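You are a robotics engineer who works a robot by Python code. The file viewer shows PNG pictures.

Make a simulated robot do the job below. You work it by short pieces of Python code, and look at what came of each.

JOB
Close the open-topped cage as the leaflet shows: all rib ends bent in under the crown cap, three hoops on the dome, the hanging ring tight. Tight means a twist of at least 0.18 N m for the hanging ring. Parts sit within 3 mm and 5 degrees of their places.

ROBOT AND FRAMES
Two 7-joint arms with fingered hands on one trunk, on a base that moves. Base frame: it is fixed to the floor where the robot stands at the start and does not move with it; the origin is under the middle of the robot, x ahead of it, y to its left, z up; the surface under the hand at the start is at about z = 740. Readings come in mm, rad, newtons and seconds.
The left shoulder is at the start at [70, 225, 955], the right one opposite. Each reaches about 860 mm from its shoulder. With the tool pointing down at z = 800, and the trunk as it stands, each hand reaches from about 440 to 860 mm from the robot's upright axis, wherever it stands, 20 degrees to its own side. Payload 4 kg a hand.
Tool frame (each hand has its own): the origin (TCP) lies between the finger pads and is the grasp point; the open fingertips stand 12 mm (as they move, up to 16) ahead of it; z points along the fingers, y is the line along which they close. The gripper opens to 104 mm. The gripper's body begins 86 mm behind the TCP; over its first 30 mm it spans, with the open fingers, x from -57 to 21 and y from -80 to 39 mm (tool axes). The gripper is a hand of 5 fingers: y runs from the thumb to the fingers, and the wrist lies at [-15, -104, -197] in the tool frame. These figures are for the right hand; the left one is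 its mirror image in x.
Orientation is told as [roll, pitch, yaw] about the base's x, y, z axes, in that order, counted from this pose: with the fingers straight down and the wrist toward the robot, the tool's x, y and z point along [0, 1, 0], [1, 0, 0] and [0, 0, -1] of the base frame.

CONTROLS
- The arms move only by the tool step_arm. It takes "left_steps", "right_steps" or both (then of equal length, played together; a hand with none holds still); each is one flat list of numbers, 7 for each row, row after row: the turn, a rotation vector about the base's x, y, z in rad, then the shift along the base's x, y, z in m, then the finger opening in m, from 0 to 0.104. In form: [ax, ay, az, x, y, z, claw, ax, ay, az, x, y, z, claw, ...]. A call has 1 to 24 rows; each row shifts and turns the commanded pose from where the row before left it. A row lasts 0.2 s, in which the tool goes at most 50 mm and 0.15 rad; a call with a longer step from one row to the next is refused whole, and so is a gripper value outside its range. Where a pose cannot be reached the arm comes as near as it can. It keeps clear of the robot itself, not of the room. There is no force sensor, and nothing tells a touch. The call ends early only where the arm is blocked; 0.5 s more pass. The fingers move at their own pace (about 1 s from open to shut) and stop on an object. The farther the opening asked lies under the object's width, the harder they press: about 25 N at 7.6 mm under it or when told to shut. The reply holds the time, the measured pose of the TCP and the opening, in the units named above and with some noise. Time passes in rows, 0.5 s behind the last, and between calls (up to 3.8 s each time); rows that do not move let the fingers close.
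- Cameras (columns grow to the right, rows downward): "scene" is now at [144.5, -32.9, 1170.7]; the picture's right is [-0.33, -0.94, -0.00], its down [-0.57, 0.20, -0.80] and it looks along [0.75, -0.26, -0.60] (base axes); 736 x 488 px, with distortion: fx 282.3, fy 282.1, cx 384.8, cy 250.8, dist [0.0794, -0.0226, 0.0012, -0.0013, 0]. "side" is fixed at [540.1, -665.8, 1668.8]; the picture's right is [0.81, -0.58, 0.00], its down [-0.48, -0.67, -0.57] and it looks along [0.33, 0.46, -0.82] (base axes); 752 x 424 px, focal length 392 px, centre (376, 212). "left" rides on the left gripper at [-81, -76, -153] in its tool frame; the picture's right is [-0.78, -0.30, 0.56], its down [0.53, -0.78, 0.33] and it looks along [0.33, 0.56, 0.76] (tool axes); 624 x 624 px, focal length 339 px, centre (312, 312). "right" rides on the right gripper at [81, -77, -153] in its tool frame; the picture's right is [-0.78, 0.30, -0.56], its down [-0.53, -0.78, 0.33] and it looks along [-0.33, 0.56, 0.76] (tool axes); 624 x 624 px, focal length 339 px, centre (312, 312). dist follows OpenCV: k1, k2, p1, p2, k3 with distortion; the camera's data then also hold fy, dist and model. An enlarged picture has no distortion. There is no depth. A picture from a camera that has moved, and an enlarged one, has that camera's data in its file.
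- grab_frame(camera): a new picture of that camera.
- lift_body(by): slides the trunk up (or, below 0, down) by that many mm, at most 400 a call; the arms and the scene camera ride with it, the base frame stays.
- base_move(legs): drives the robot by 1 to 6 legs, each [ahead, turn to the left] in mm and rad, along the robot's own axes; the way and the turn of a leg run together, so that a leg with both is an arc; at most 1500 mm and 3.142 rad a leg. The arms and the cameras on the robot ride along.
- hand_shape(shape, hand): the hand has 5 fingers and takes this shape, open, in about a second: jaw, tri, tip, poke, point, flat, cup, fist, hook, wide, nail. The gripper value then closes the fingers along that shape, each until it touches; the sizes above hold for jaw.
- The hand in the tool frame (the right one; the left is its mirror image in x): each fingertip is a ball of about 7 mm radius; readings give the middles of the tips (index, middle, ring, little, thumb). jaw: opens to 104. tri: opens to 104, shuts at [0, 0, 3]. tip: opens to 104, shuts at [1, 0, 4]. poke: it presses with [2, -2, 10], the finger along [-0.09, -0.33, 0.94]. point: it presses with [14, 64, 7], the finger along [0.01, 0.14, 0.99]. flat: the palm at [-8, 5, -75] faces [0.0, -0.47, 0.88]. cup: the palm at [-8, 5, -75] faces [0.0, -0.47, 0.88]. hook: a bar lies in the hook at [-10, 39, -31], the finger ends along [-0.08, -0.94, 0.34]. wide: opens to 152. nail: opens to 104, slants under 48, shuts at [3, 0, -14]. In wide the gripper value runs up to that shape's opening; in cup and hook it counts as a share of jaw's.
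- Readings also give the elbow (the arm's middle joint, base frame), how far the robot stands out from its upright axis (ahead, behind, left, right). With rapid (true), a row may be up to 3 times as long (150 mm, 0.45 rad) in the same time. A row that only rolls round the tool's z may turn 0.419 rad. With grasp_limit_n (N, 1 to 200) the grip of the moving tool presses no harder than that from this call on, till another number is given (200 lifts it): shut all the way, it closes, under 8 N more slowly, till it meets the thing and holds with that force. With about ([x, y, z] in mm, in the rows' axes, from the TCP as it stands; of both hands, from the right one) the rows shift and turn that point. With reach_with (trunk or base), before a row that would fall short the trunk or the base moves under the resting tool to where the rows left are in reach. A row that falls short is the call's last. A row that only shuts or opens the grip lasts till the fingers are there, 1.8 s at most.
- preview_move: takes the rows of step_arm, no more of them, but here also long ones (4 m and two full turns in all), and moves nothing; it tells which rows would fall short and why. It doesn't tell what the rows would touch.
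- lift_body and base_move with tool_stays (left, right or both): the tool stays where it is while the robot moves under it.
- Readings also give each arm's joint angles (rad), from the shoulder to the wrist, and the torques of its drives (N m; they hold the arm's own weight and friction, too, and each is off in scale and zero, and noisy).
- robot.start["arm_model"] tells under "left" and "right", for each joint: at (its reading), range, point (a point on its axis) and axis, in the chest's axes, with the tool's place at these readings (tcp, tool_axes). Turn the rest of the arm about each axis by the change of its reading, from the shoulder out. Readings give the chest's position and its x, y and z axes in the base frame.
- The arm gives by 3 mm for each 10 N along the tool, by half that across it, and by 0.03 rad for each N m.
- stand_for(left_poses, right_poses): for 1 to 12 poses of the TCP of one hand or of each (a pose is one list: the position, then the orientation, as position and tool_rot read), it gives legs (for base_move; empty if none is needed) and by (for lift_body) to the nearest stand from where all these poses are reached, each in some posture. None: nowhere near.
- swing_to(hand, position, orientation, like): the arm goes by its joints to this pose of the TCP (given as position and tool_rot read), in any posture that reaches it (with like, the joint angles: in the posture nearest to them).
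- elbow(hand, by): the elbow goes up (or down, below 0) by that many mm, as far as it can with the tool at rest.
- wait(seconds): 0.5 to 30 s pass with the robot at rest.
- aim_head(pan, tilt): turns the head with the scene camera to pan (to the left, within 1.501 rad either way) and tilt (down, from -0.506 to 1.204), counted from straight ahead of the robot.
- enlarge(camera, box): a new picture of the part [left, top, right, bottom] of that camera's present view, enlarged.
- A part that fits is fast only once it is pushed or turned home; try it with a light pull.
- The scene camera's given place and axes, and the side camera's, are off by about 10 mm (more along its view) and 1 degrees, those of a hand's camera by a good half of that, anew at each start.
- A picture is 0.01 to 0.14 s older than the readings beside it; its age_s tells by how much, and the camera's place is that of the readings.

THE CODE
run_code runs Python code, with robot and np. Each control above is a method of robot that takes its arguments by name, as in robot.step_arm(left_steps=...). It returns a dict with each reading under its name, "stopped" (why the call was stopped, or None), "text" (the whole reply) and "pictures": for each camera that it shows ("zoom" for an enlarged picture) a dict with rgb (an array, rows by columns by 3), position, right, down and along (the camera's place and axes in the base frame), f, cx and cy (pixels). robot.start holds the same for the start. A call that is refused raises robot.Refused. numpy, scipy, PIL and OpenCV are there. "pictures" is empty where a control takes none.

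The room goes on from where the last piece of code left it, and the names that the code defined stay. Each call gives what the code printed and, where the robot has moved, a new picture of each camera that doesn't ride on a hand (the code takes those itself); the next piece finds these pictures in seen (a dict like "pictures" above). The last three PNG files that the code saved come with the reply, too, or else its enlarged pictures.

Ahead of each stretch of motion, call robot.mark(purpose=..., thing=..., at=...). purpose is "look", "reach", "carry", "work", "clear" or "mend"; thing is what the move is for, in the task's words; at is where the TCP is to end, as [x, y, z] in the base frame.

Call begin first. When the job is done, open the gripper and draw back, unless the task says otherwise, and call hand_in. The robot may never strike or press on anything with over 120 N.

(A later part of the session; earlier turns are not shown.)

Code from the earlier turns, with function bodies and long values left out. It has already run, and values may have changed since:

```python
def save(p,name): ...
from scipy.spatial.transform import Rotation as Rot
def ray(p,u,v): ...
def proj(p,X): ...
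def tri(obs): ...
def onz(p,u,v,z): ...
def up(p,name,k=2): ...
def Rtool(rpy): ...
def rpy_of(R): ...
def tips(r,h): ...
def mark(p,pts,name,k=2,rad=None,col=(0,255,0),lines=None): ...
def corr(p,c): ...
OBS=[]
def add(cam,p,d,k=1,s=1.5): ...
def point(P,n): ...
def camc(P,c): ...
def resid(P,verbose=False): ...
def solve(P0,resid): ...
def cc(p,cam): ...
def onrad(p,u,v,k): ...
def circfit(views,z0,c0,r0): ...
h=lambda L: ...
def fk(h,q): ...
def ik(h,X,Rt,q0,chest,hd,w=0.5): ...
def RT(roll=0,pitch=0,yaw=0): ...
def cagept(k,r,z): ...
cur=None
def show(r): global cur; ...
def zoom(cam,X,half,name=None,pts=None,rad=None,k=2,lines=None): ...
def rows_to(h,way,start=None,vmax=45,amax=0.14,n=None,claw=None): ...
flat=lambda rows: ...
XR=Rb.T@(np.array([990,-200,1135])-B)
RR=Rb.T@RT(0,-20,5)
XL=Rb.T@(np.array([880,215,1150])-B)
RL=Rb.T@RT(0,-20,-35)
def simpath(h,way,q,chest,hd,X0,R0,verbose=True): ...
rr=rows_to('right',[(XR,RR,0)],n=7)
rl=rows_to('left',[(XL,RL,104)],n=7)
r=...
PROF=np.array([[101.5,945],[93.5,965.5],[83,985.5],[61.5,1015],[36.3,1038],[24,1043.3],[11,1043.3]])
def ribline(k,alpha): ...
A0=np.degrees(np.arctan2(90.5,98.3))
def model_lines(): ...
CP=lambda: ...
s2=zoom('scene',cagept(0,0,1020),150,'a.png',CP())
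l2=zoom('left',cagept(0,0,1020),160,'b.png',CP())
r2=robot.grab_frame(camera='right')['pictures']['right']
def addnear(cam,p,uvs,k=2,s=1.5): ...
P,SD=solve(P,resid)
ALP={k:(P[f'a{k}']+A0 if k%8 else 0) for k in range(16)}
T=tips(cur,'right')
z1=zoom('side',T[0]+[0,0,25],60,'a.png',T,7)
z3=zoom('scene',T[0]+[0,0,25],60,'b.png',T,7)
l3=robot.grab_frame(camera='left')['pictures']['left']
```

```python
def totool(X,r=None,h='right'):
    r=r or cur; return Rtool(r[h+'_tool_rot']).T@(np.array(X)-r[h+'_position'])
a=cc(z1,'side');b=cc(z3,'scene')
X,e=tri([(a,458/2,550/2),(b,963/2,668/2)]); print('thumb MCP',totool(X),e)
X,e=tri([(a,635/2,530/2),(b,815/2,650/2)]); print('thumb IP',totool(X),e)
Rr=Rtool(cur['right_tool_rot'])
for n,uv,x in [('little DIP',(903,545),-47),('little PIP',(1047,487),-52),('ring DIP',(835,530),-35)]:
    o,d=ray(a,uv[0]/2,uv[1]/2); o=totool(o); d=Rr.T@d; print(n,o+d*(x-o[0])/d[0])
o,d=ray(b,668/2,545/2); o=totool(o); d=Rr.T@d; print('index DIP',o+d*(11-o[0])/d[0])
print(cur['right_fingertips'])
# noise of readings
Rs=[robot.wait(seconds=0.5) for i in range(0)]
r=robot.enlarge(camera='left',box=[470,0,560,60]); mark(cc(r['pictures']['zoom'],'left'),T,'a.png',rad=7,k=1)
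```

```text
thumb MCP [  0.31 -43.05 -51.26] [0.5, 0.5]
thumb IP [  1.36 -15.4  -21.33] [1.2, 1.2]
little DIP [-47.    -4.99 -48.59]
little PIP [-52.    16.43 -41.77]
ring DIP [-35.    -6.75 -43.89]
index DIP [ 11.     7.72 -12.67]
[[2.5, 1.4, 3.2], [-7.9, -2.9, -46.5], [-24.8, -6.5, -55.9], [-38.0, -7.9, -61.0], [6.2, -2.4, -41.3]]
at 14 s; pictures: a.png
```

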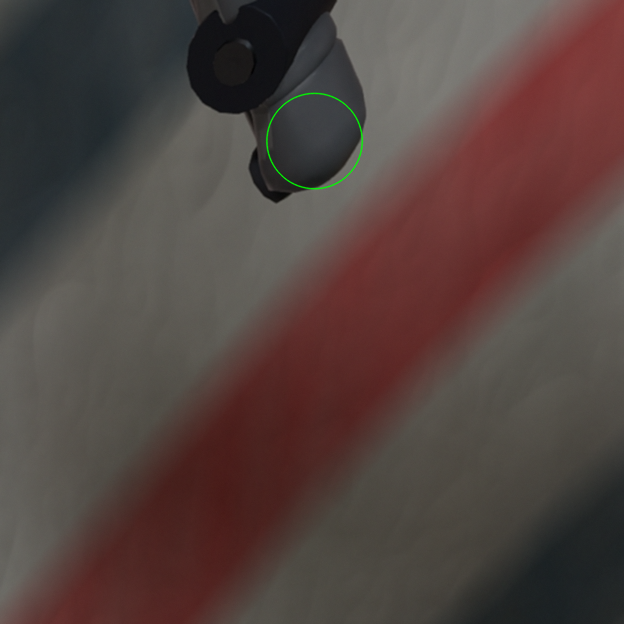

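```python
TIP={'right':np.array([2.5,1.4,3.2]),'left':np.array([-2.5,1.4,3.2])}
SPH=np.array([[2.5,1.4,3.2,7],[3,8,-12,9],[3,13,-22,8],[4,18,-33,10],[5,22,-55,10],[1,-16,-22,10],[0,-30,-37,10],[0,-43,-51,12.5],[5,-5,-38,8],[-10,-1,-29,9],[-12,21,-25,10],[-11,10,-27,8],[-27,-3,-39,9],[-29,19,-33,10],[-41,-5,-47,9],[-45,16,-41,10],[0,-45,-80,20]])
def ballrz(alpha,s):
    t=(PROF[4]-PROF[5])/np.linalg.norm(PROF[4]-PROF[5]); n=np.array([-t[1],t[0]])
    c=PROF[5]+t*(s-13)+n*8.2-PROF[0]; a=np.radians(alpha)
    return P['rh']+c[0]*np.cos(a)+c[1]*np.sin(a), P['zh']-c[0]*np.sin(a)+c[1]*np.cos(a)
def ballpt(k,alpha): return cagept(k,*ballrz(alpha,24-7.5*max(0,alpha)/70))
def dense(L,step=2): return np.vstack([np.linspace(a,b,max(2,int(np.linalg.norm(b-a)/step))) for a,b in zip(L[:-1],L[1:])])
def clear(h,Xb,R,alp,skip=None):
    S=SPH.copy()
    if h=='left': S[:,0]*=-1
    C=Xb+(S[:,:3]-TIP[h])@R.T; best=(99,None,None)
    for k in list(range(16))+['stud']:
        D,rad=(dense(np.array([cagept(0,0,1042),cagept(0,0,1067)])),3) if k=='stud' else (dense(ribline(k,alp[k])),1.2)
        d=np.linalg.norm(C[:,None]-D[None],axis=2).min(1)-S[:,3]-rad
        if k==skip: d[0]=99
        if d.min()<best[0]: best=(round(float(d.min()),1),k,int(d.argmin()))
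    return best
CH=np.array(cur['chest position']);HD=cur['robot x, y, heading'][2]
def reach(h,Xb,R):
    W=Xb+R@(np.array([-15 if h=='right' else 15,-104,-197])-TIP[h]); S=CH+Rot.from_euler('z',HD).as_matrix()@np.array([70,-225 if h=='right' else 225,0])
    return np.linalg.norm(W-S)
alp=dict(ALP)
for k in [9,10,11,12,13,14,15,1,2,3,4,5,6,7]:
    h='right' if k>8 else 'left'; out=[]
    for pit in (0,-10,-20):
      line=[]
      for yaw in ((-15,0,15,30,45,60) if h=='right' else (-60,-45,-30,-15,0)):
        R=RT(0,pit,yaw); cs=[]
        for a in np.linspace(ALP[k]+4,0,6):
            alp[k]=min(a,ALP[k]); cs.append(clear(h,ballpt(k,a),R,alp,k))
        line.append(f"{yaw}:{min(cs,key=lambda c:c[0])[0]}/{int(reach(h,ballpt(k,ALP[k]+5),R))}")
      print(k,pit,' '.join(line))
    alp[k]=0
```

```text
9 0 -15:6.7/501 0:5.4/502 15:4.1/512 30:2.7/529 45:1.1/552 60:-0.3/578
9 -10 -15:5.5/472 0:4.7/471 15:3.9/483 30:3.0/505 45:2.2/535 60:1.5/570
9 -20 -15:4.4/449 0:4.2/448 15:4.0/461 30:3.8/488 45:3.6/524 60:3.5/566
10 0 -15:5.7/568 0:7.1/568 15:6.1/576 30:4.8/592 45:3.4/614 60:1.9/640
10 -10 -15:6.3/539 0:5.8/537 15:5.1/547 30:4.3/568 45:3.4/596 60:2.6/630
10 -20 -15:4.7/516 0:4.5/512 15:4.3/524 30:4.1/549 45:3.8/583 60:3.7/624
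11 0 -15:1.7/614 0:5.7/612 15:7.8/618 30:7.5/632 45:6.4/652 60:5.1/677
11 -10 -15:-0.4/585 0:5.0/580 15:7.1/587 30:6.5/605 45:5.8/631 60:5.0/664
11 -20 -15:-0.2/563 0:5.5/555 15:5.8/562 30:5.5/583 45:5.3/615 60:5.1/655
12 0 -15:0.4/642 0:2.4/637 15:5.8/640 30:7.8/652 45:7.8/671 60:7.6/694
12 -10 -15:-4.7/614 0:-1.3/606 15:3.8/609 30:7.8/623 45:7.6/647 60:6.9/678
12 -20 -15:-9.2/592 0:-3.1/580 15:3.2/583 30:6.7/600 45:6.5/629 60:6.3/666
13 0 -15:4.4/649 0:3.1/642 15:3.9/643 30:5.8/652 45:7.8/669 60:7.8/691
13 -10 -15:0.7/623 0:-2.0/611 15:-0.9/611 30:3.1/622 45:7.2/643 60:7.8/673
13 -20 -15:-1.8/602 0:-7.0/587 15:-4.9/585 30:1.1/598 45:6.6/623 60:7.4/659
14 0 -15:6.1/670 0:2.2/660 15:-0.5/659 30:-0.9/666 45:1.2/680 60:4.7/701
14 -10 -15:5.5/646 0:0.1/631 15:-4.6/627 30:-6.0/635 45:-2.2/653 60:3.0/680
14 -20 -15:3.1/627 0:0.1/607 15:-6.2/602 30:-9.4/610 45:-3.2/632 60:2.9/665
15 0 -15:7.8/656 0:7.7/644 15:3.7/640 30:0.3/644 45:-1.5/656 60:-0.6/675
15 -10 -15:6.3/634 0:6.0/616 15:2.6/608 30:-2.7/613 45:-6.5/628 60:-4.8/653
15 -20 -15:5.3/617 0:3.1/594 15:2.8/583 30:-3.1/587 45:-9.0/606 60:-6.3/635
1 0 -60:2.2/615 -45:3.0/591 -30:4.2/572 -15:5.4/561 0:6.6/557
1 -10 -60:4.4/599 -45:4.8/568 -30:5.3/544 -15:5.9/529 0:6.6/526
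1 -20 -60:6.4/588 -45:3.2/551 -30:4.4/521 -15:5.8/504 0:5.5/501
2 0 -60:1.8/564 -45:1.9/540 -30:2.5/522 -15:3.6/512 0:4.8/510
2 -10 -60:4.3/547 -45:4.3/517 -30:4.6/493 -15:5.0/480 0:5.6/479
2 -20 -60:6.5/536 -45:6.4/499 -30:6.4/471 -15:6.5/455 0:6.6/455
3 0 -60:-1.7/488 -45:-2.5/466 -30:-2.8/449 -15:-2.2/439 0:-1.1/439
3 -10 -60:0.6/473 -45:0.1/443 -30:-0.0/421 -15:0.1/410 0:0.6/411
3 -20 -60:2.9/463 -45:2.7/427 -30:2.6/400 -15:2.6/387 0:2.6/390
4 0 -60:-1.5/482 -45:-1.7/462 -30:-0.6/449 -15:-1.1/444 0:-1.0/448
4 -10 -60:0.5/462 -45:1.8/436 -30:1.9/419 -15:1.6/414 0:1.6/421
4 -20 -60:4.0/448 -45:4.5/416 -30:4.3/396 -15:4.2/391 0:4.1/401
5 0 -60:3.5/516 -45:2.6/499 -30:0.8/488 -15:1.8/486 0:1.1/493
5 -10 -60:5.9/493 -45:4.8/470 -30:4.5/457 -15:4.0/456 0:3.6/467
5 -20 -60:6.6/475 -45:6.4/447 -30:6.2/432 -15:6.0/432 0:5.9/448
6 0 -60:6.7/551 -45:5.3/535 -30:2.9/527 -15:-0.1/528 0:-0.4/537
6 -10 -60:6.5/526 -45:5.7/506 -30:3.7/496 -15:2.6/499 0:3.5/513
6 -20 -60:6.3/506 -45:6.1/482 -30:5.7/471 -15:5.7/476 0:5.5/495
7 0 -60:2.6/607 -45:2.3/593 -30:2.7/588 -15:0.5/590 0:-0.7/601
7 -10 -60:0.9/581 -45:2.7/563 -30:2.0/557 -15:1.2/562 0:-1.1/579
7 -20 -60:1.0/560 -45:2.0/540 -30:2.8/533 -15:1.0/541 0:0.9/562
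at 14 s; pictures: none, as the robot has not moved
```

```python
ORI={9:RT(0,-10,0),10:RT(0,-10,5),11:RT(0,-13,15),12:RT(0,-20,30),13:RT(0,-20,42),14:RT(0,-20,-12),15:RT(0,-15,-8)}
for k in range(1,8): ORI[k]=RT(0,-20,-30)
def tcp_for(h,Xb,R): return np.array(Xb)-R@TIP[h]
def ballnow(h): return np.array(cur[h+'_position'])+Rtool(cur[h+'_tool_rot'])@TIP[h]
def go(h,way,**kw):
    rows=rows_to(h,way); r=None
    for i in range(0,len(rows),24):
        r=robot.step_arm(**{h+'_steps':flat(rows[i:i+24])},**kw)
        if r['stopped']: break
    show(r); print('rows',len(rows),'err',np.array(r[h+'_position'])-way[-1][0],np.degrees(Rot.from_matrix(Rtool(r[h+'_tool_rot'])@way[-1][1].T).as_rotvec()))
    return r
def pathclear(h,pts,alp):
    best=(99,)
    for (X0,R0),(X1,R1) in zip(pts[:-1],pts[1:]):
        rv=Rot.from_matrix(R1@R0.T).as_rotvec()
        for t in np.linspace(0,1,8):
            best=min(best,clear(h,X0+(X1-X0)*t,Rot.from_rotvec(rv*t).as_matrix()@R0,alp),key=lambda c:c[0])
    return best
Xs=ballpt(9,ALP[9]+4); print(Xs,pathclear('right',[(ballnow('right'),Rtool(cur['right_tool_rot'])),(Xs,ORI[9])],ALP))
robot.mark(purpose='reach',thing='rib end',at=tcp_for('right',Xs,ORI[9]).tolist())
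go('right',[(tcp_for('right',Xs,ORI[9]),ORI[9],0,30)])
T=tips(cur,'right'); print(cur['right_fingertips'],T[0]-Xs)
za=zoom('right',Xs,45,'a.png',T[:1],7,k=1,lines=[ribline(9,ALP[9])])
zb=zoom('scene',Xs,45,'b.png',T[:1],7,k=1,lines=[ribline(9,ALP[9])])
zc=zoom('left',Xs,45,'c.png',T[:1],7,k=1,lines=[ribline(9,ALP[9])])
```

```text
[1005.36 -177.63 1046.12] (7.3, 9, 0)
t 15.4 stopped None
left [ 882.1  213.1 1150.9] [ -0.17 -20.   -34.89] w 103.9 elb [ 527.  474. 1153.] q [ 1.03  0.56 -0.76  1.72  1.09 -1.09  0.04]
right [1003.3 -181.3 1048.4] [ -0.29 -10.14   0.06] w 0.2 elb [ 622. -371. 1140.] q [ 0.8   0.8  -0.62  1.62  0.54 -1.24  0.68]
base [287.7, 27.8, 0.197] chest [287.4, 28.7, 1289.6]
rows 3 err [-0.12 -1.17 -0.63] [-0.28 -0.14  0.01]
[[2.5, 1.4, 3.2], [-7.9, -2.9, -46.5], [-24.8, -6.5, -55.9], [-38.0, -7.9, -61.0], [6.2, -2.4, -41.3]] [-0.12 -1.18 -0.64]
at 15 s; pictures: scene, side, a.png, b.png, c.png
```

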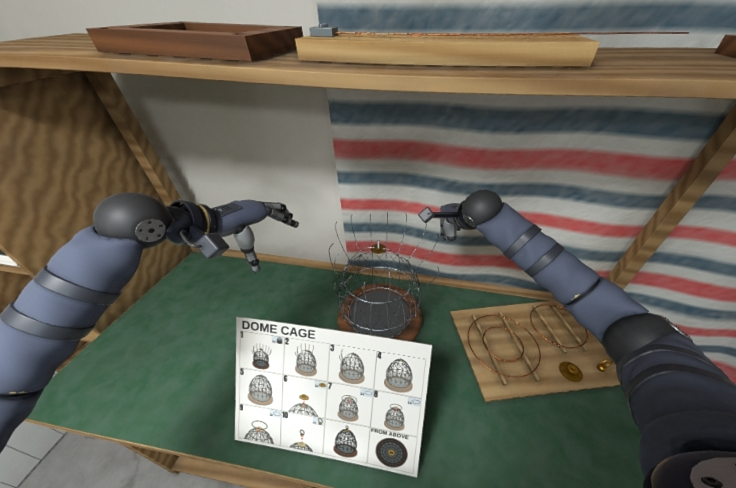

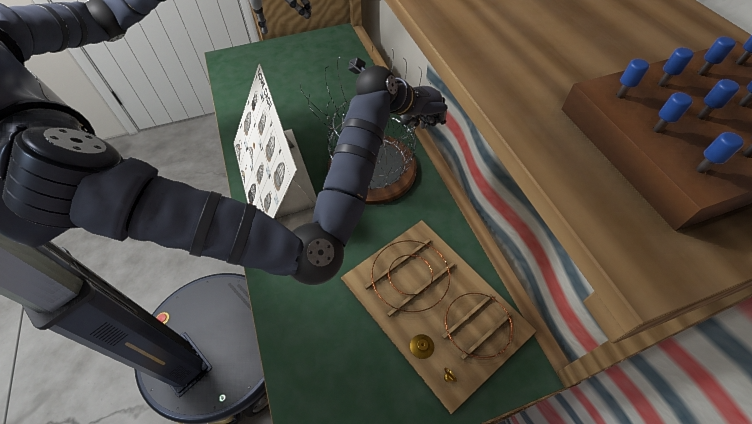

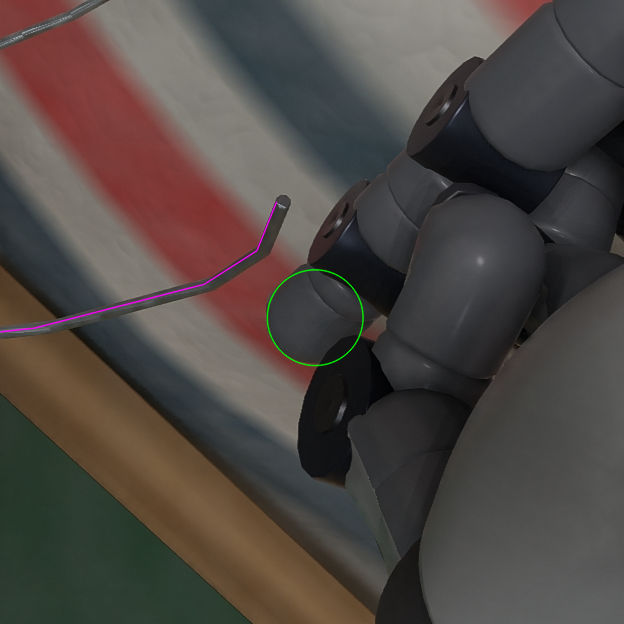

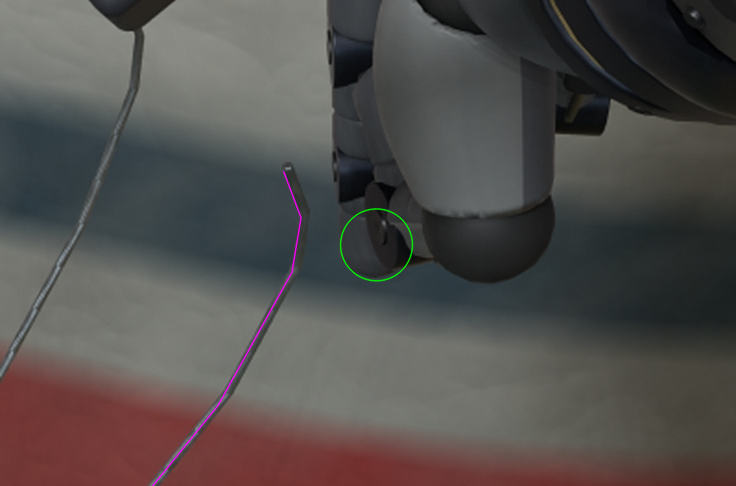

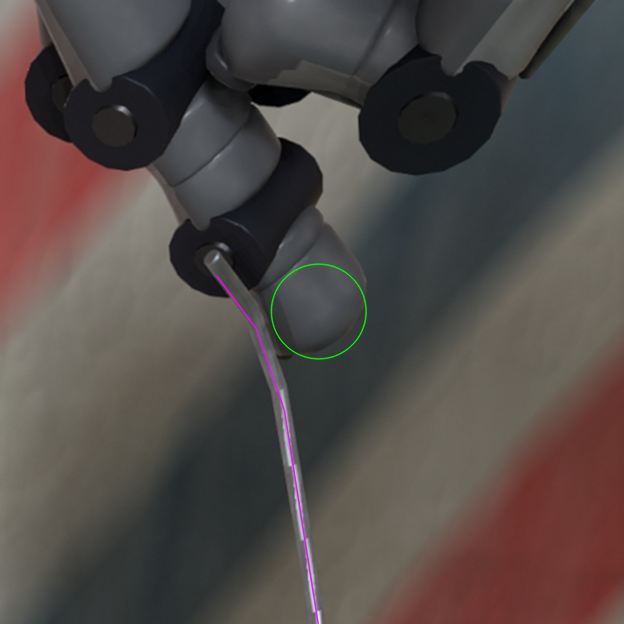

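```python
def arcway(h,k,alphas): return [(tcp_for(h,ballpt(k,a),ORI[k]),ORI[k],0,45) for a in alphas]
robot.mark(purpose='work',thing='rib end',at=tcp_for('right',ballpt(9,0),ORI[9]).tolist())
go('right',arcway('right',9,[67,62,56,50,44,38]))
T=tips(cur,'right'); print(cur['right_fingertips'],cur['right_joint torques'])
alp=dict(ALP); alp[9]=38
Ls=[ribline(k,alp[k]) for k in range(16)]
za=zoom('right',T[0],45,'a.png',T[:1],7,k=1,lines=Ls)
zb=zoom('scene',cagept(0,0,1020),130,'b.png',T[:1],7,k=2,lines=Ls)
zc=zoom('left',cagept(9,50,1040),80,'c.png',T[:1],7,k=1,lines=Ls)
```

```text
t 17.0 stopped None
left [ 882.5  213.1 1150.6] [ -0.17 -20.   -34.89] w 103.9 elb [ 527.  474. 1153.] q [ 1.03  0.56 -0.76  1.72  1.09 -1.09  0.04]
right [ 995.7 -113.4 1072.4] [-0.23 -9.63  0.  ] w 0.2 elb [ 648. -326. 1134.] q [ 0.88  0.67 -0.67  1.66  0.46 -1.39  0.75]
base [287.7, 27.8, 0.197] chest [287.9, 28.7, 1289.6]
rows 6 err [0.83 1.13 1.28] [-0.23  0.37 -0.04]
[[2.3, 2.7, 4.2], [-7.9, -2.9, -46.5], [-24.8, -6.5, -55.9], [-38.0, -7.9, -61.0], [6.2, -2.4, -41.3]] [15.74, 2.64, 6.07, 4.44, -0.08, 0.45, 0.05]
at 17 s; pictures: scene, side, a.png, b.png, c.png
```

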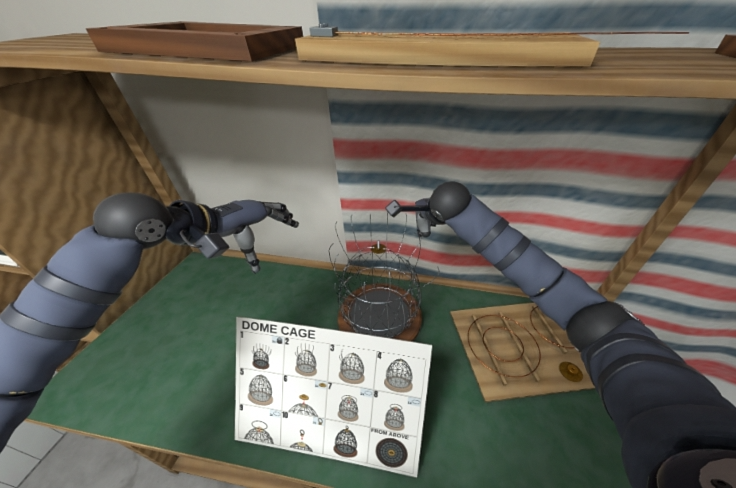

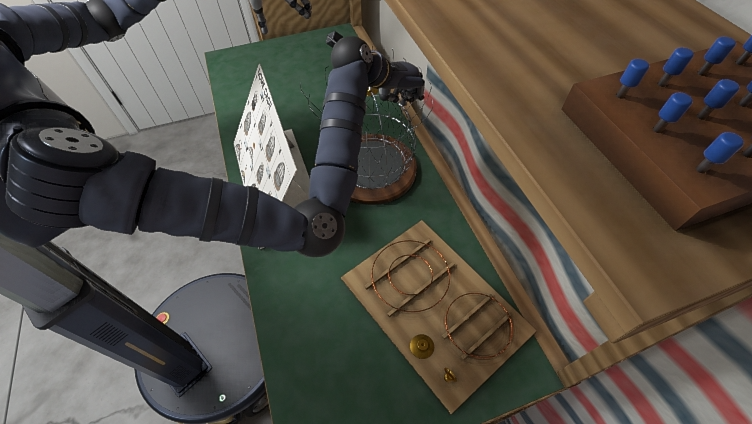

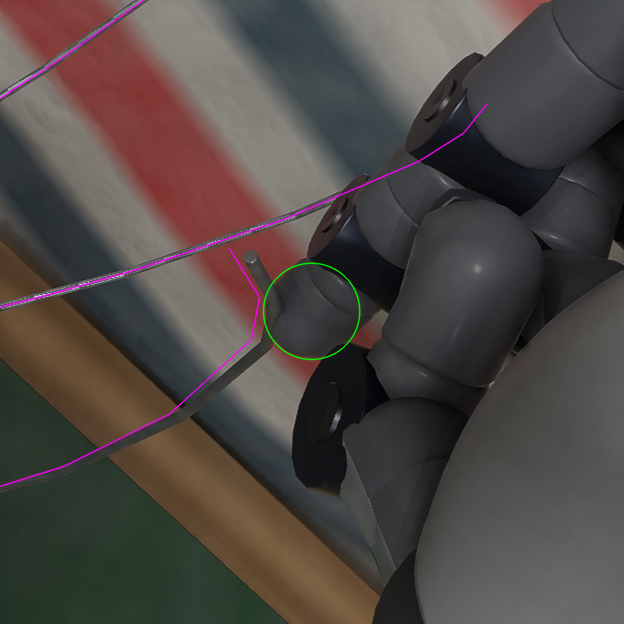

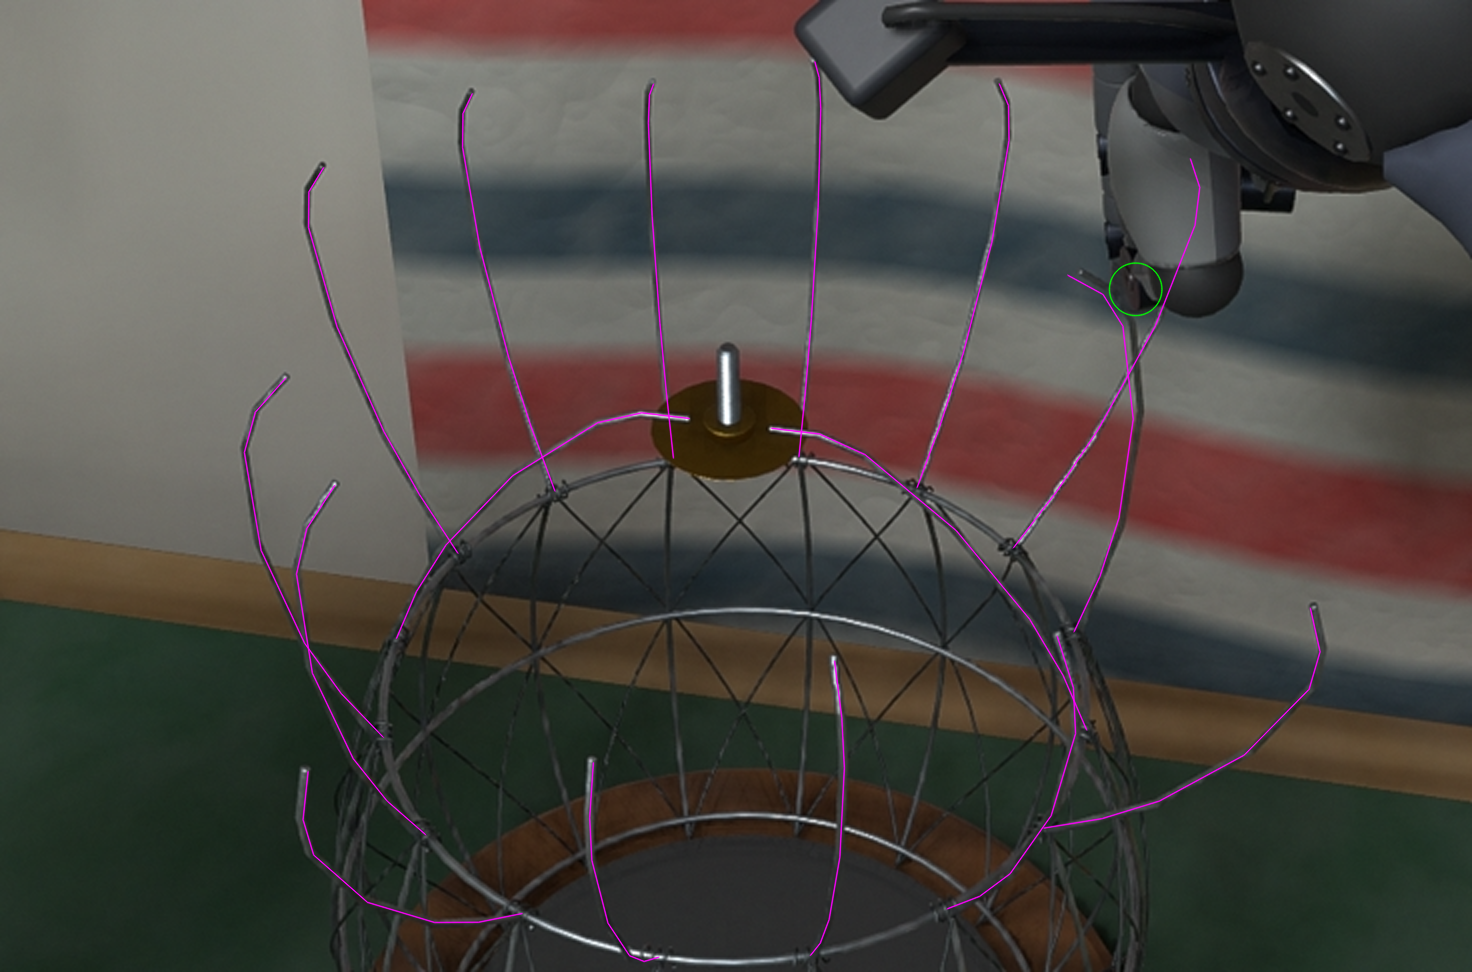

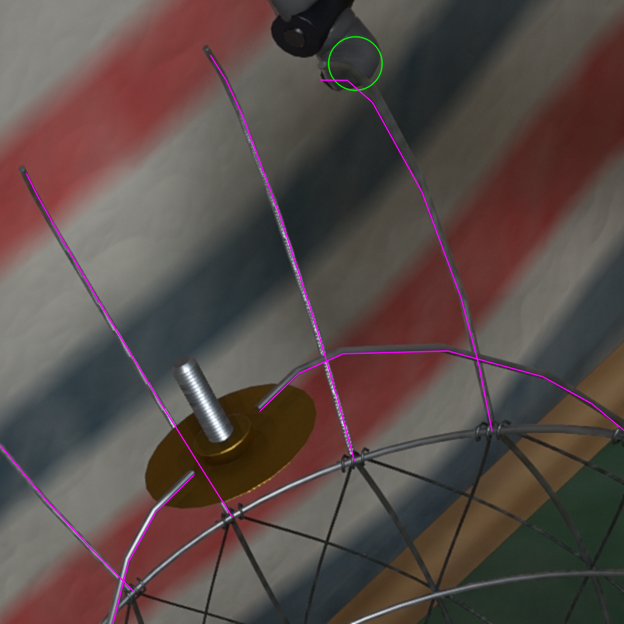

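```python
go('right',arcway('right',9,[31,24,17,11,6,2,-1]))
T=tips(cur,'right'); print(cur['right_fingertips'],cur['right_joint torques'])
alp[9]=0
Ls=[ribline(k,alp[k]) for k in range(16)]
za=zoom('right',cagept(9,20,1045),45,'a.png',T[:1],7,k=1,lines=[Ls[8],Ls[9]])
zc=zoom('left',cagept(9,20,1045),45,'c.png',T[:1],7,k=1,lines=[Ls[8],Ls[9]])
```

```text
t 18.8 stopped None
left [ 881.6  213.  1151.1] [ -0.17 -20.   -34.89] w 103.9 elb [ 527.  474. 1153.] q [ 1.03  0.56 -0.76  1.72  1.09 -1.09  0.05]
right [ 984.5  -38.7 1048.5] [  0.29 -10.26  -0.06] w 0.2 elb [ 662. -282. 1119.] q [ 0.89  0.52 -0.77  1.63  0.33 -1.43  0.87]
base [287.7, 27.8, 0.197] chest [286.6, 28.6, 1288.5]
rows 7 err [-0.56  0.58  0.07] [ 0.28 -0.26 -0.01]
[[3.3, -1.7, 2.1], [-7.9, -2.9, -46.5], [-24.8, -6.5, -55.9], [-38.0, -7.9, -61.0], [6.2, -3.5, -40.3]] [15.98, 2.43, 6.23, 4.27, -0.63, 0.68, 0.12]
at 19 s; pictures: scene, side, a.png, c.png
```

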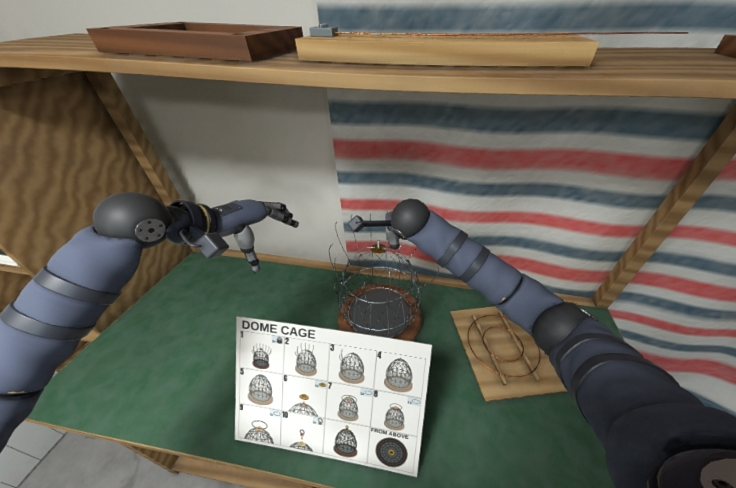

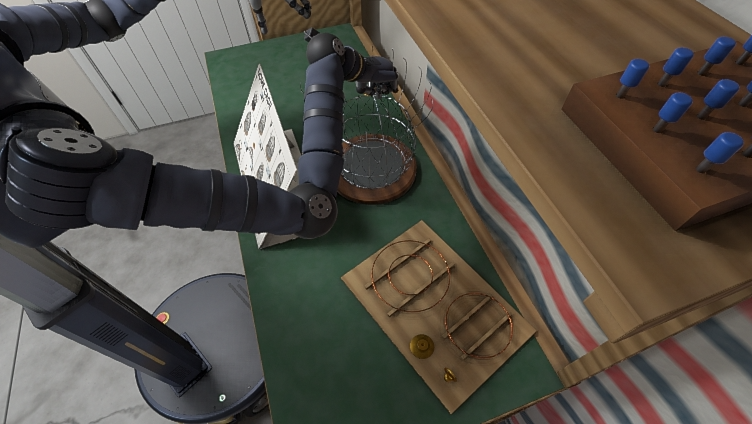

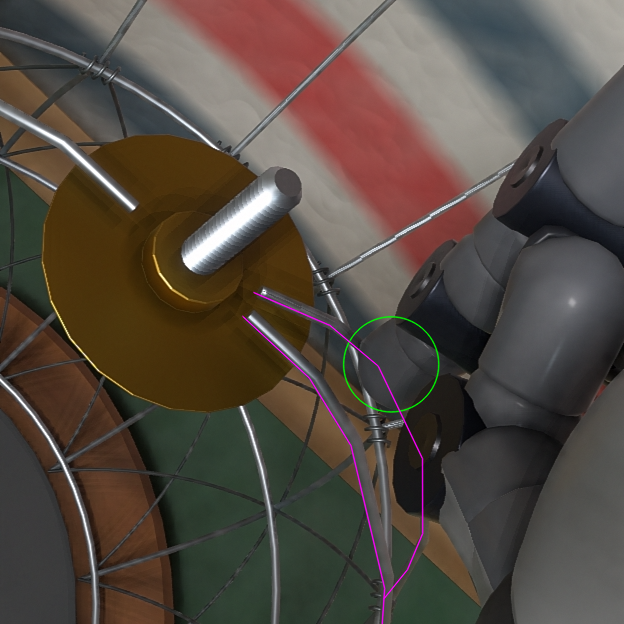

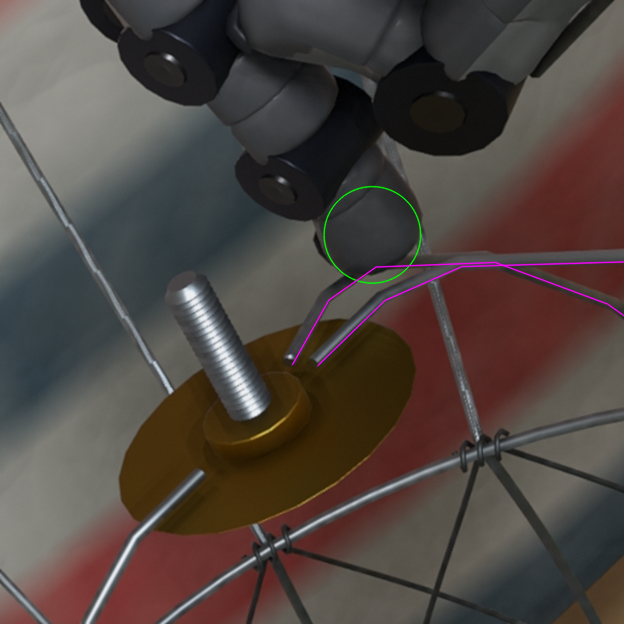

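```python
def slerp(R0,R1,t): return Rot.from_rotvec(Rot.from_matrix(R1@R0.T).as_rotvec()*t).as_matrix()@R0
def transit(h,k,k2,lead=4):
    r2,z2=ballrz(ALP[k2]+lead,24-7.5*(ALP[k2]+lead)/70)
    d=((k2-k+8)%16)-8
    return [(cagept(k,55,1066),slerp(ORI[k],ORI[k2],.2)),(cagept(k+.05*d,r2-35,z2+22),slerp(ORI[k],ORI[k2],.6)),(cagept(k+.45*d,r2+2,z2+10),slerp(ORI[k],ORI[k2],.9)),(ballpt(k2,ALP[k2]+lead),ORI[k2])]
ALP0=dict(ALP); ALP[9]=0
tr=transit('right',9,10); print(pathclear('right',tr,ALP))
robot.mark(purpose='reach',thing='rib end',at=tcp_for('right',*tr[-1]).tolist())
go('right',[(tcp_for('right',X,R),R,0,42) for X,R in tr])
T=tips(cur,'right'); print(cur['right_fingertips'])
Ls=model_lines()
za=zoom('right',T[0],45,'a.png',T[:1],7,k=1,lines=Ls[10:11])
zb=zoom('scene',cagept(9,20,1045),45,'b.png',None,7,k=1,lines=Ls[8:10])
zc=zoom('left',cagept(9,20,1045),45,'c.png',None,7,k=1,lines=Ls[8:10])
```

```text
(7.3, 10, 0)
t 20.6 stopped None
left [ 884.1  214.7 1149.8] [ -0.23 -19.94 -34.78] w 103.9 elb [ 527.  474. 1153.] q [ 1.03  0.56 -0.76  1.72  1.09 -1.09  0.05]
right [1067.5 -158.  1047.6] [ 0.06 -9.63  4.98] w 0.2 elb [ 664. -321. 1147.] q [ 0.96  0.65 -0.67  1.28  0.61 -1.11  0.46]
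base [287.7, 27.8, 0.197] chest [288.0, 28.3, 1289.7]
rows 7 err [-1.89  0.19 -1.35] [ 0.02  0.38 -0.01]
[[2.7, 1.6, 3.3], [-7.9, -2.9, -46.5], [-24.8, -6.5, -55.9], [-38.0, -7.9, -61.0], [6.2, -3.5, -40.3]]
at 21 s; pictures: scene, side, a.png, b.png, c.png
```

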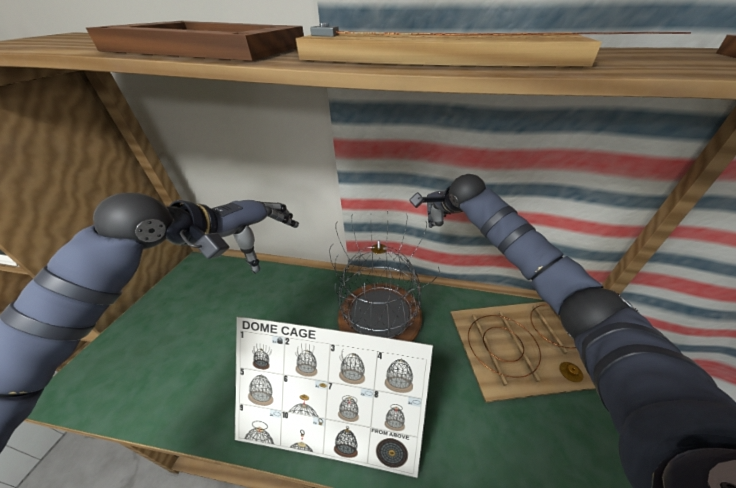

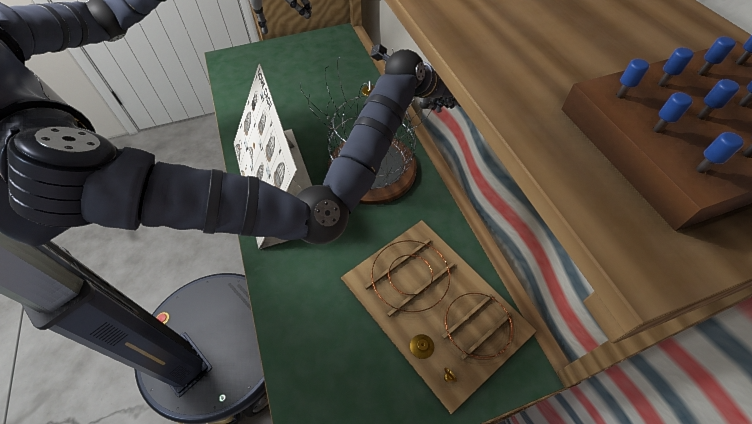

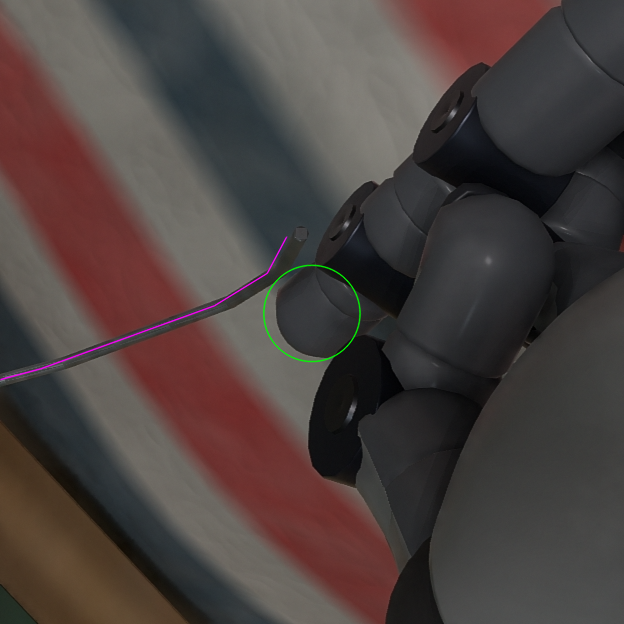

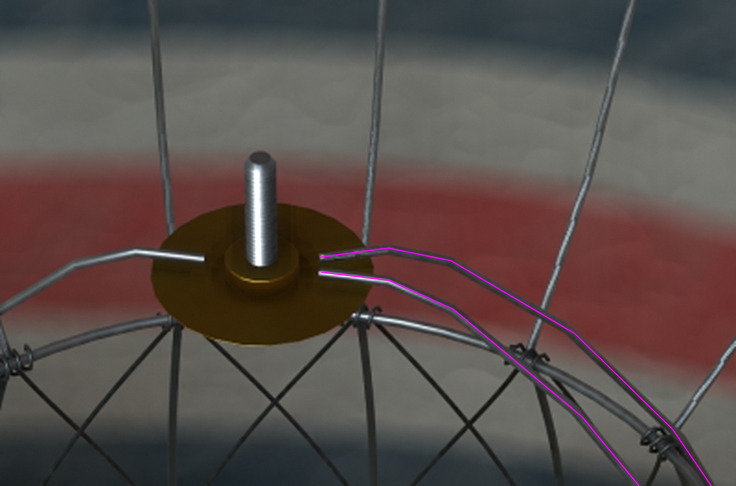

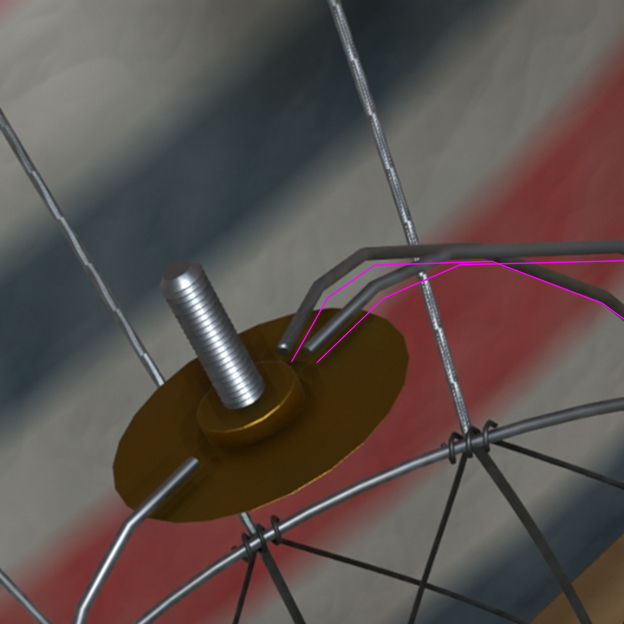

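```python
EST={}
def go(h,way,gain=0.5,quiet=False,**kw):
    global cur
    start=EST.get(h) or (np.array(cur[h+'_position'],float),Rtool(cur[h+'_tool_rot']))
    rows=rows_to(h,way,start=start); r=None
    for i in range(0,len(rows),24):
        r=robot.step_arm(**{h+'_steps':flat(rows[i:i+24])},**kw)
        if r['stopped']: break
    cur=r; Xm=np.array(r[h+'_position'],float); Rm=Rtool(r[h+'_tool_rot']); X,R=np.array(way[-1][0],float),way[-1][1]
    g=1 if r['stopped'] else gain
    EST[h]=(X+g*(Xm-X),slerp(R,Rm,g))
    print(h,'t',r['time'],'stop',r['stopped'],'rows',len(rows),'at',Xm,np.degrees(r[h+'_tool_rot']).round(1),'err',Xm-X,np.degrees(Rot.from_matrix(Rm@R.T).as_rotvec()),'w',r[h+'_grip_width'],'elb',np.array(r[h+'_elbow']).round())
    return r
EST['right']=(tcp_for('right',*tr[-1])+[-1.2,0.1,-0.9],ORI[10])
def stroke(h,k):
    a0=ALP[k]; n=int(np.ceil((a0-4-6)/8)); al=[a0]+list(np.linspace(a0-4,6,n+1))+[2,-1]
    robot.mark(purpose='work',thing='rib end',at=tcp_for(h,ballpt(k,0),ORI[k]).tolist())
    r=go(h,arcway(h,k,al),gain=0.2); ALP[k]=0; print('   tip',r[h+'_fingertips'][0]); return r
def nextrib(h,k,k2):
    tr=transit(h,k,k2); c=pathclear(h,tr,ALP); print('   clear',c); assert c[0]>1.5
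    robot.mark(purpose='reach',thing='rib end',at=tcp_for(h,*tr[-1]).tolist())
    return go(h,[(tcp_for(h,X,R),R,0,42) for X,R in tr],gain=0.7)
def look_cage(cam2='left'):
    Ls=model_lines()
    zoom('scene',cagept(0,0,1020),130,'a.png',None,k=2,lines=Ls)
    zoom(cam2,cagept(0,0,1045),45,'b.png',None,k=1)
stroke('right',10); nextrib('right',10,11); stroke('right',11); nextrib('right',11,12)
look_cage()
T=tips(cur,'right'); zoom('right',T[0],45,'c.png',T[:1],7,k=1,lines=[ribline(12,ALP[12])]);
```

```text
right t 23.5 stop None rows 12 at [ 999.2  -37.5 1050.3] [  0.2 -10.    5. ] err [ 0.73 -2.52  1.87] [0.22 0.05 0.08] w 0.2 elb [ 669. -279. 1122.]
   tip [2.1, -0.9, 2.5]
   clear (7.3, 11, 0)
right t 25.3 stop None rows 6 at [1108.2 -103.7 1057.6] [ -0.2 -12.9  14.8] err [-2.69  0.59  0.37] [-0.19  0.06 -0.26] w 0.2 elb [ 692. -273. 1161.]
right t 27.9 stop None rows 11 at [1012.2  -24.5 1048.9] [  0.2 -13.   15.1] err [2.91 1.62 0.57] [0.22 0.05 0.18] w 0.2 elb [ 665. -285. 1122.]
   tip [1.6, -0.3, 1.8]
   clear (7.2, 12, 0)
right t 29.7 stop None rows 6 at [1128.3  -45.9 1063.3] [ -0.1 -20.1  30.3] err [ 0.32 -1.68  0.86] [-0.02 -0.07  0.23] w 0.2 elb [ 702. -240. 1169.]
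at 30 s; pictures: scene, side, a.png, b.png, c.png
```

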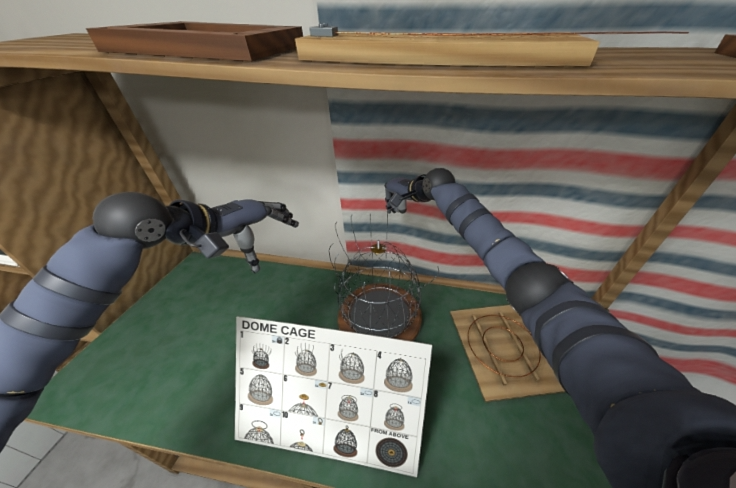

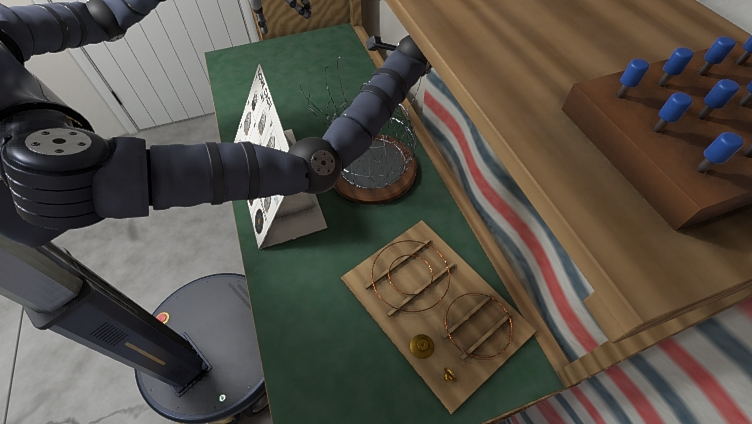

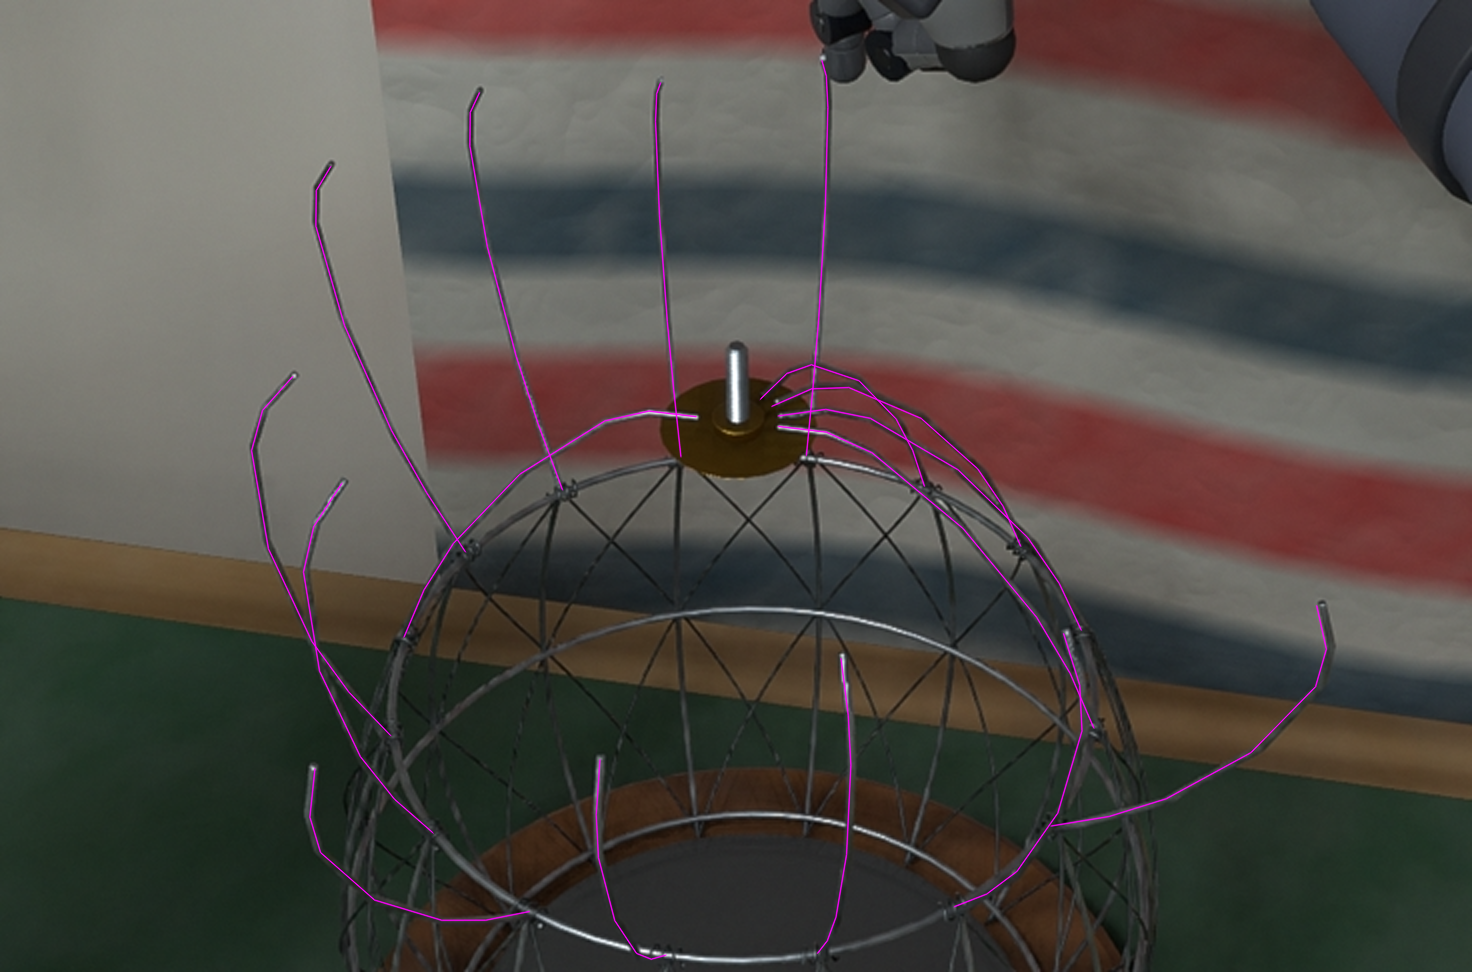

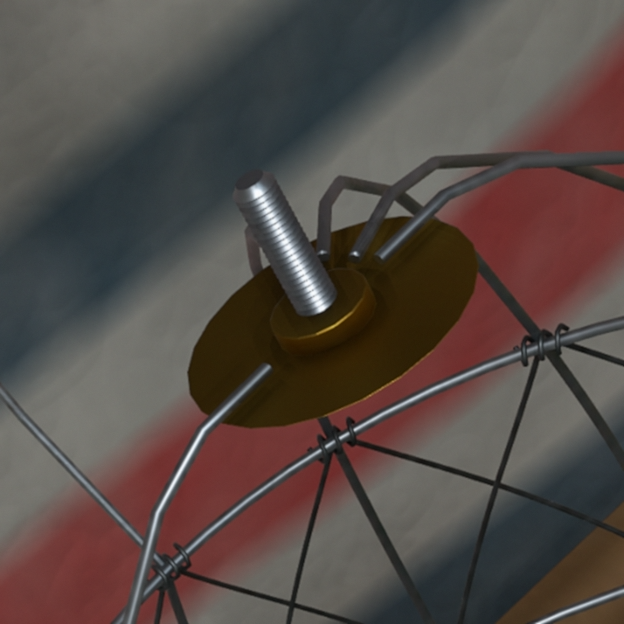

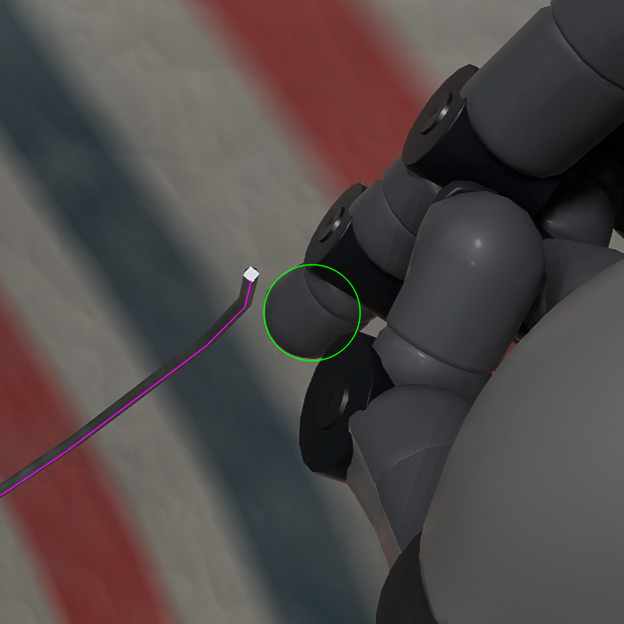

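```python
def stroke(h,k):
    a0=ALP[k]; n=int(np.ceil((a0-4-6)/8)); al=[a0]+list(np.linspace(a0-4,6,n+1))+[2,-1.6]
    robot.mark(purpose='work',thing='rib end',at=tcp_for(h,ballpt(k,0),ORI[k]).tolist())
    r=go(h,arcway(h,k,al),gain=0.2); ALP[k]=0; print('   tip',r[h+'_fingertips'][0]); return r
def nextrib(h,k,k2):
    tr=transit(h,k,k2); c=pathclear(h,tr,ALP); print('   clear',c); assert c[0]>1.5
    robot.mark(purpose='reach',thing='rib end',at=tcp_for(h,*tr[-1]).tolist())
    return go(h,[(tcp_for(h,X,R),R,0,42) for X,R in tr],gain=0.4)
stroke('right',12)
tr=transit('right',12,13)
print(robot.preview_move(right_steps=flat(rows_to('right',[(tcp_for('right',X,R),R,0,42) for X,R in tr])))['text'][:200])
nextrib('right',12,13); stroke('right',13)
tr=transit('right',13,14); print(pathclear('right',tr,ALP))
print(robot.preview_move(right_steps=flat(rows_to('right',[(tcp_for('right',X,R),R,0,42) for X,R in tr])))['text'][:400])
look_cage()
```

```text
right t 32.2 stop None rows 10 at [1016.8  -13.8 1046.5] [  0.1 -20.2  30.1] err [ 1.83 -0.01 -0.86] [ 0.13 -0.12  0.1 ] w 0.2 elb [ 654. -304. 1115.]
   tip [1.3, 0.8, 3.3]
every row is in reach
right fingertips at the last pose, as now bent (base frame): [[1119.0, 16.0, 1064.0], [1111.0, -5.0, 1110.0], [1118.0, -22.0, 1116.0], [1123.0, -33.0, 1121.0], [1103.0, 6.0, 1104
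   clear (5.9, 13, 5)
right t 34.0 stop None rows 6 at [1121.4   12.9 1065.4] [  0.3 -19.9  42.1] err [ 1.25 -0.19 -1.16] [0.12 0.27 0.21] w 0.2 elb [ 713. -204. 1191.]
right t 36.2 stop None rows 9 at [1017.9    0.7 1048. ] [ -0.1 -20.2  41.9] err [1.31 1.11 0.64] [ 0.11 -0.2  -0.14] w 0.2 elb [ 659. -299. 1130.]
   tip [2.1, -1.0, 3.3]
(-5.7, 14, 5)
every row is in reach
right fingertips at the last pose, as now bent (base frame): [[1116.0, 77.0, 1056.0], [1095.0, 71.0, 1102.0], [1085.0, 55.0, 1108.0], [1080.0, 44.0, 1114.0], [1099.0, 84.0, 1096.0]]
at 36 s; pictures: scene, side, a.png, b.png
```

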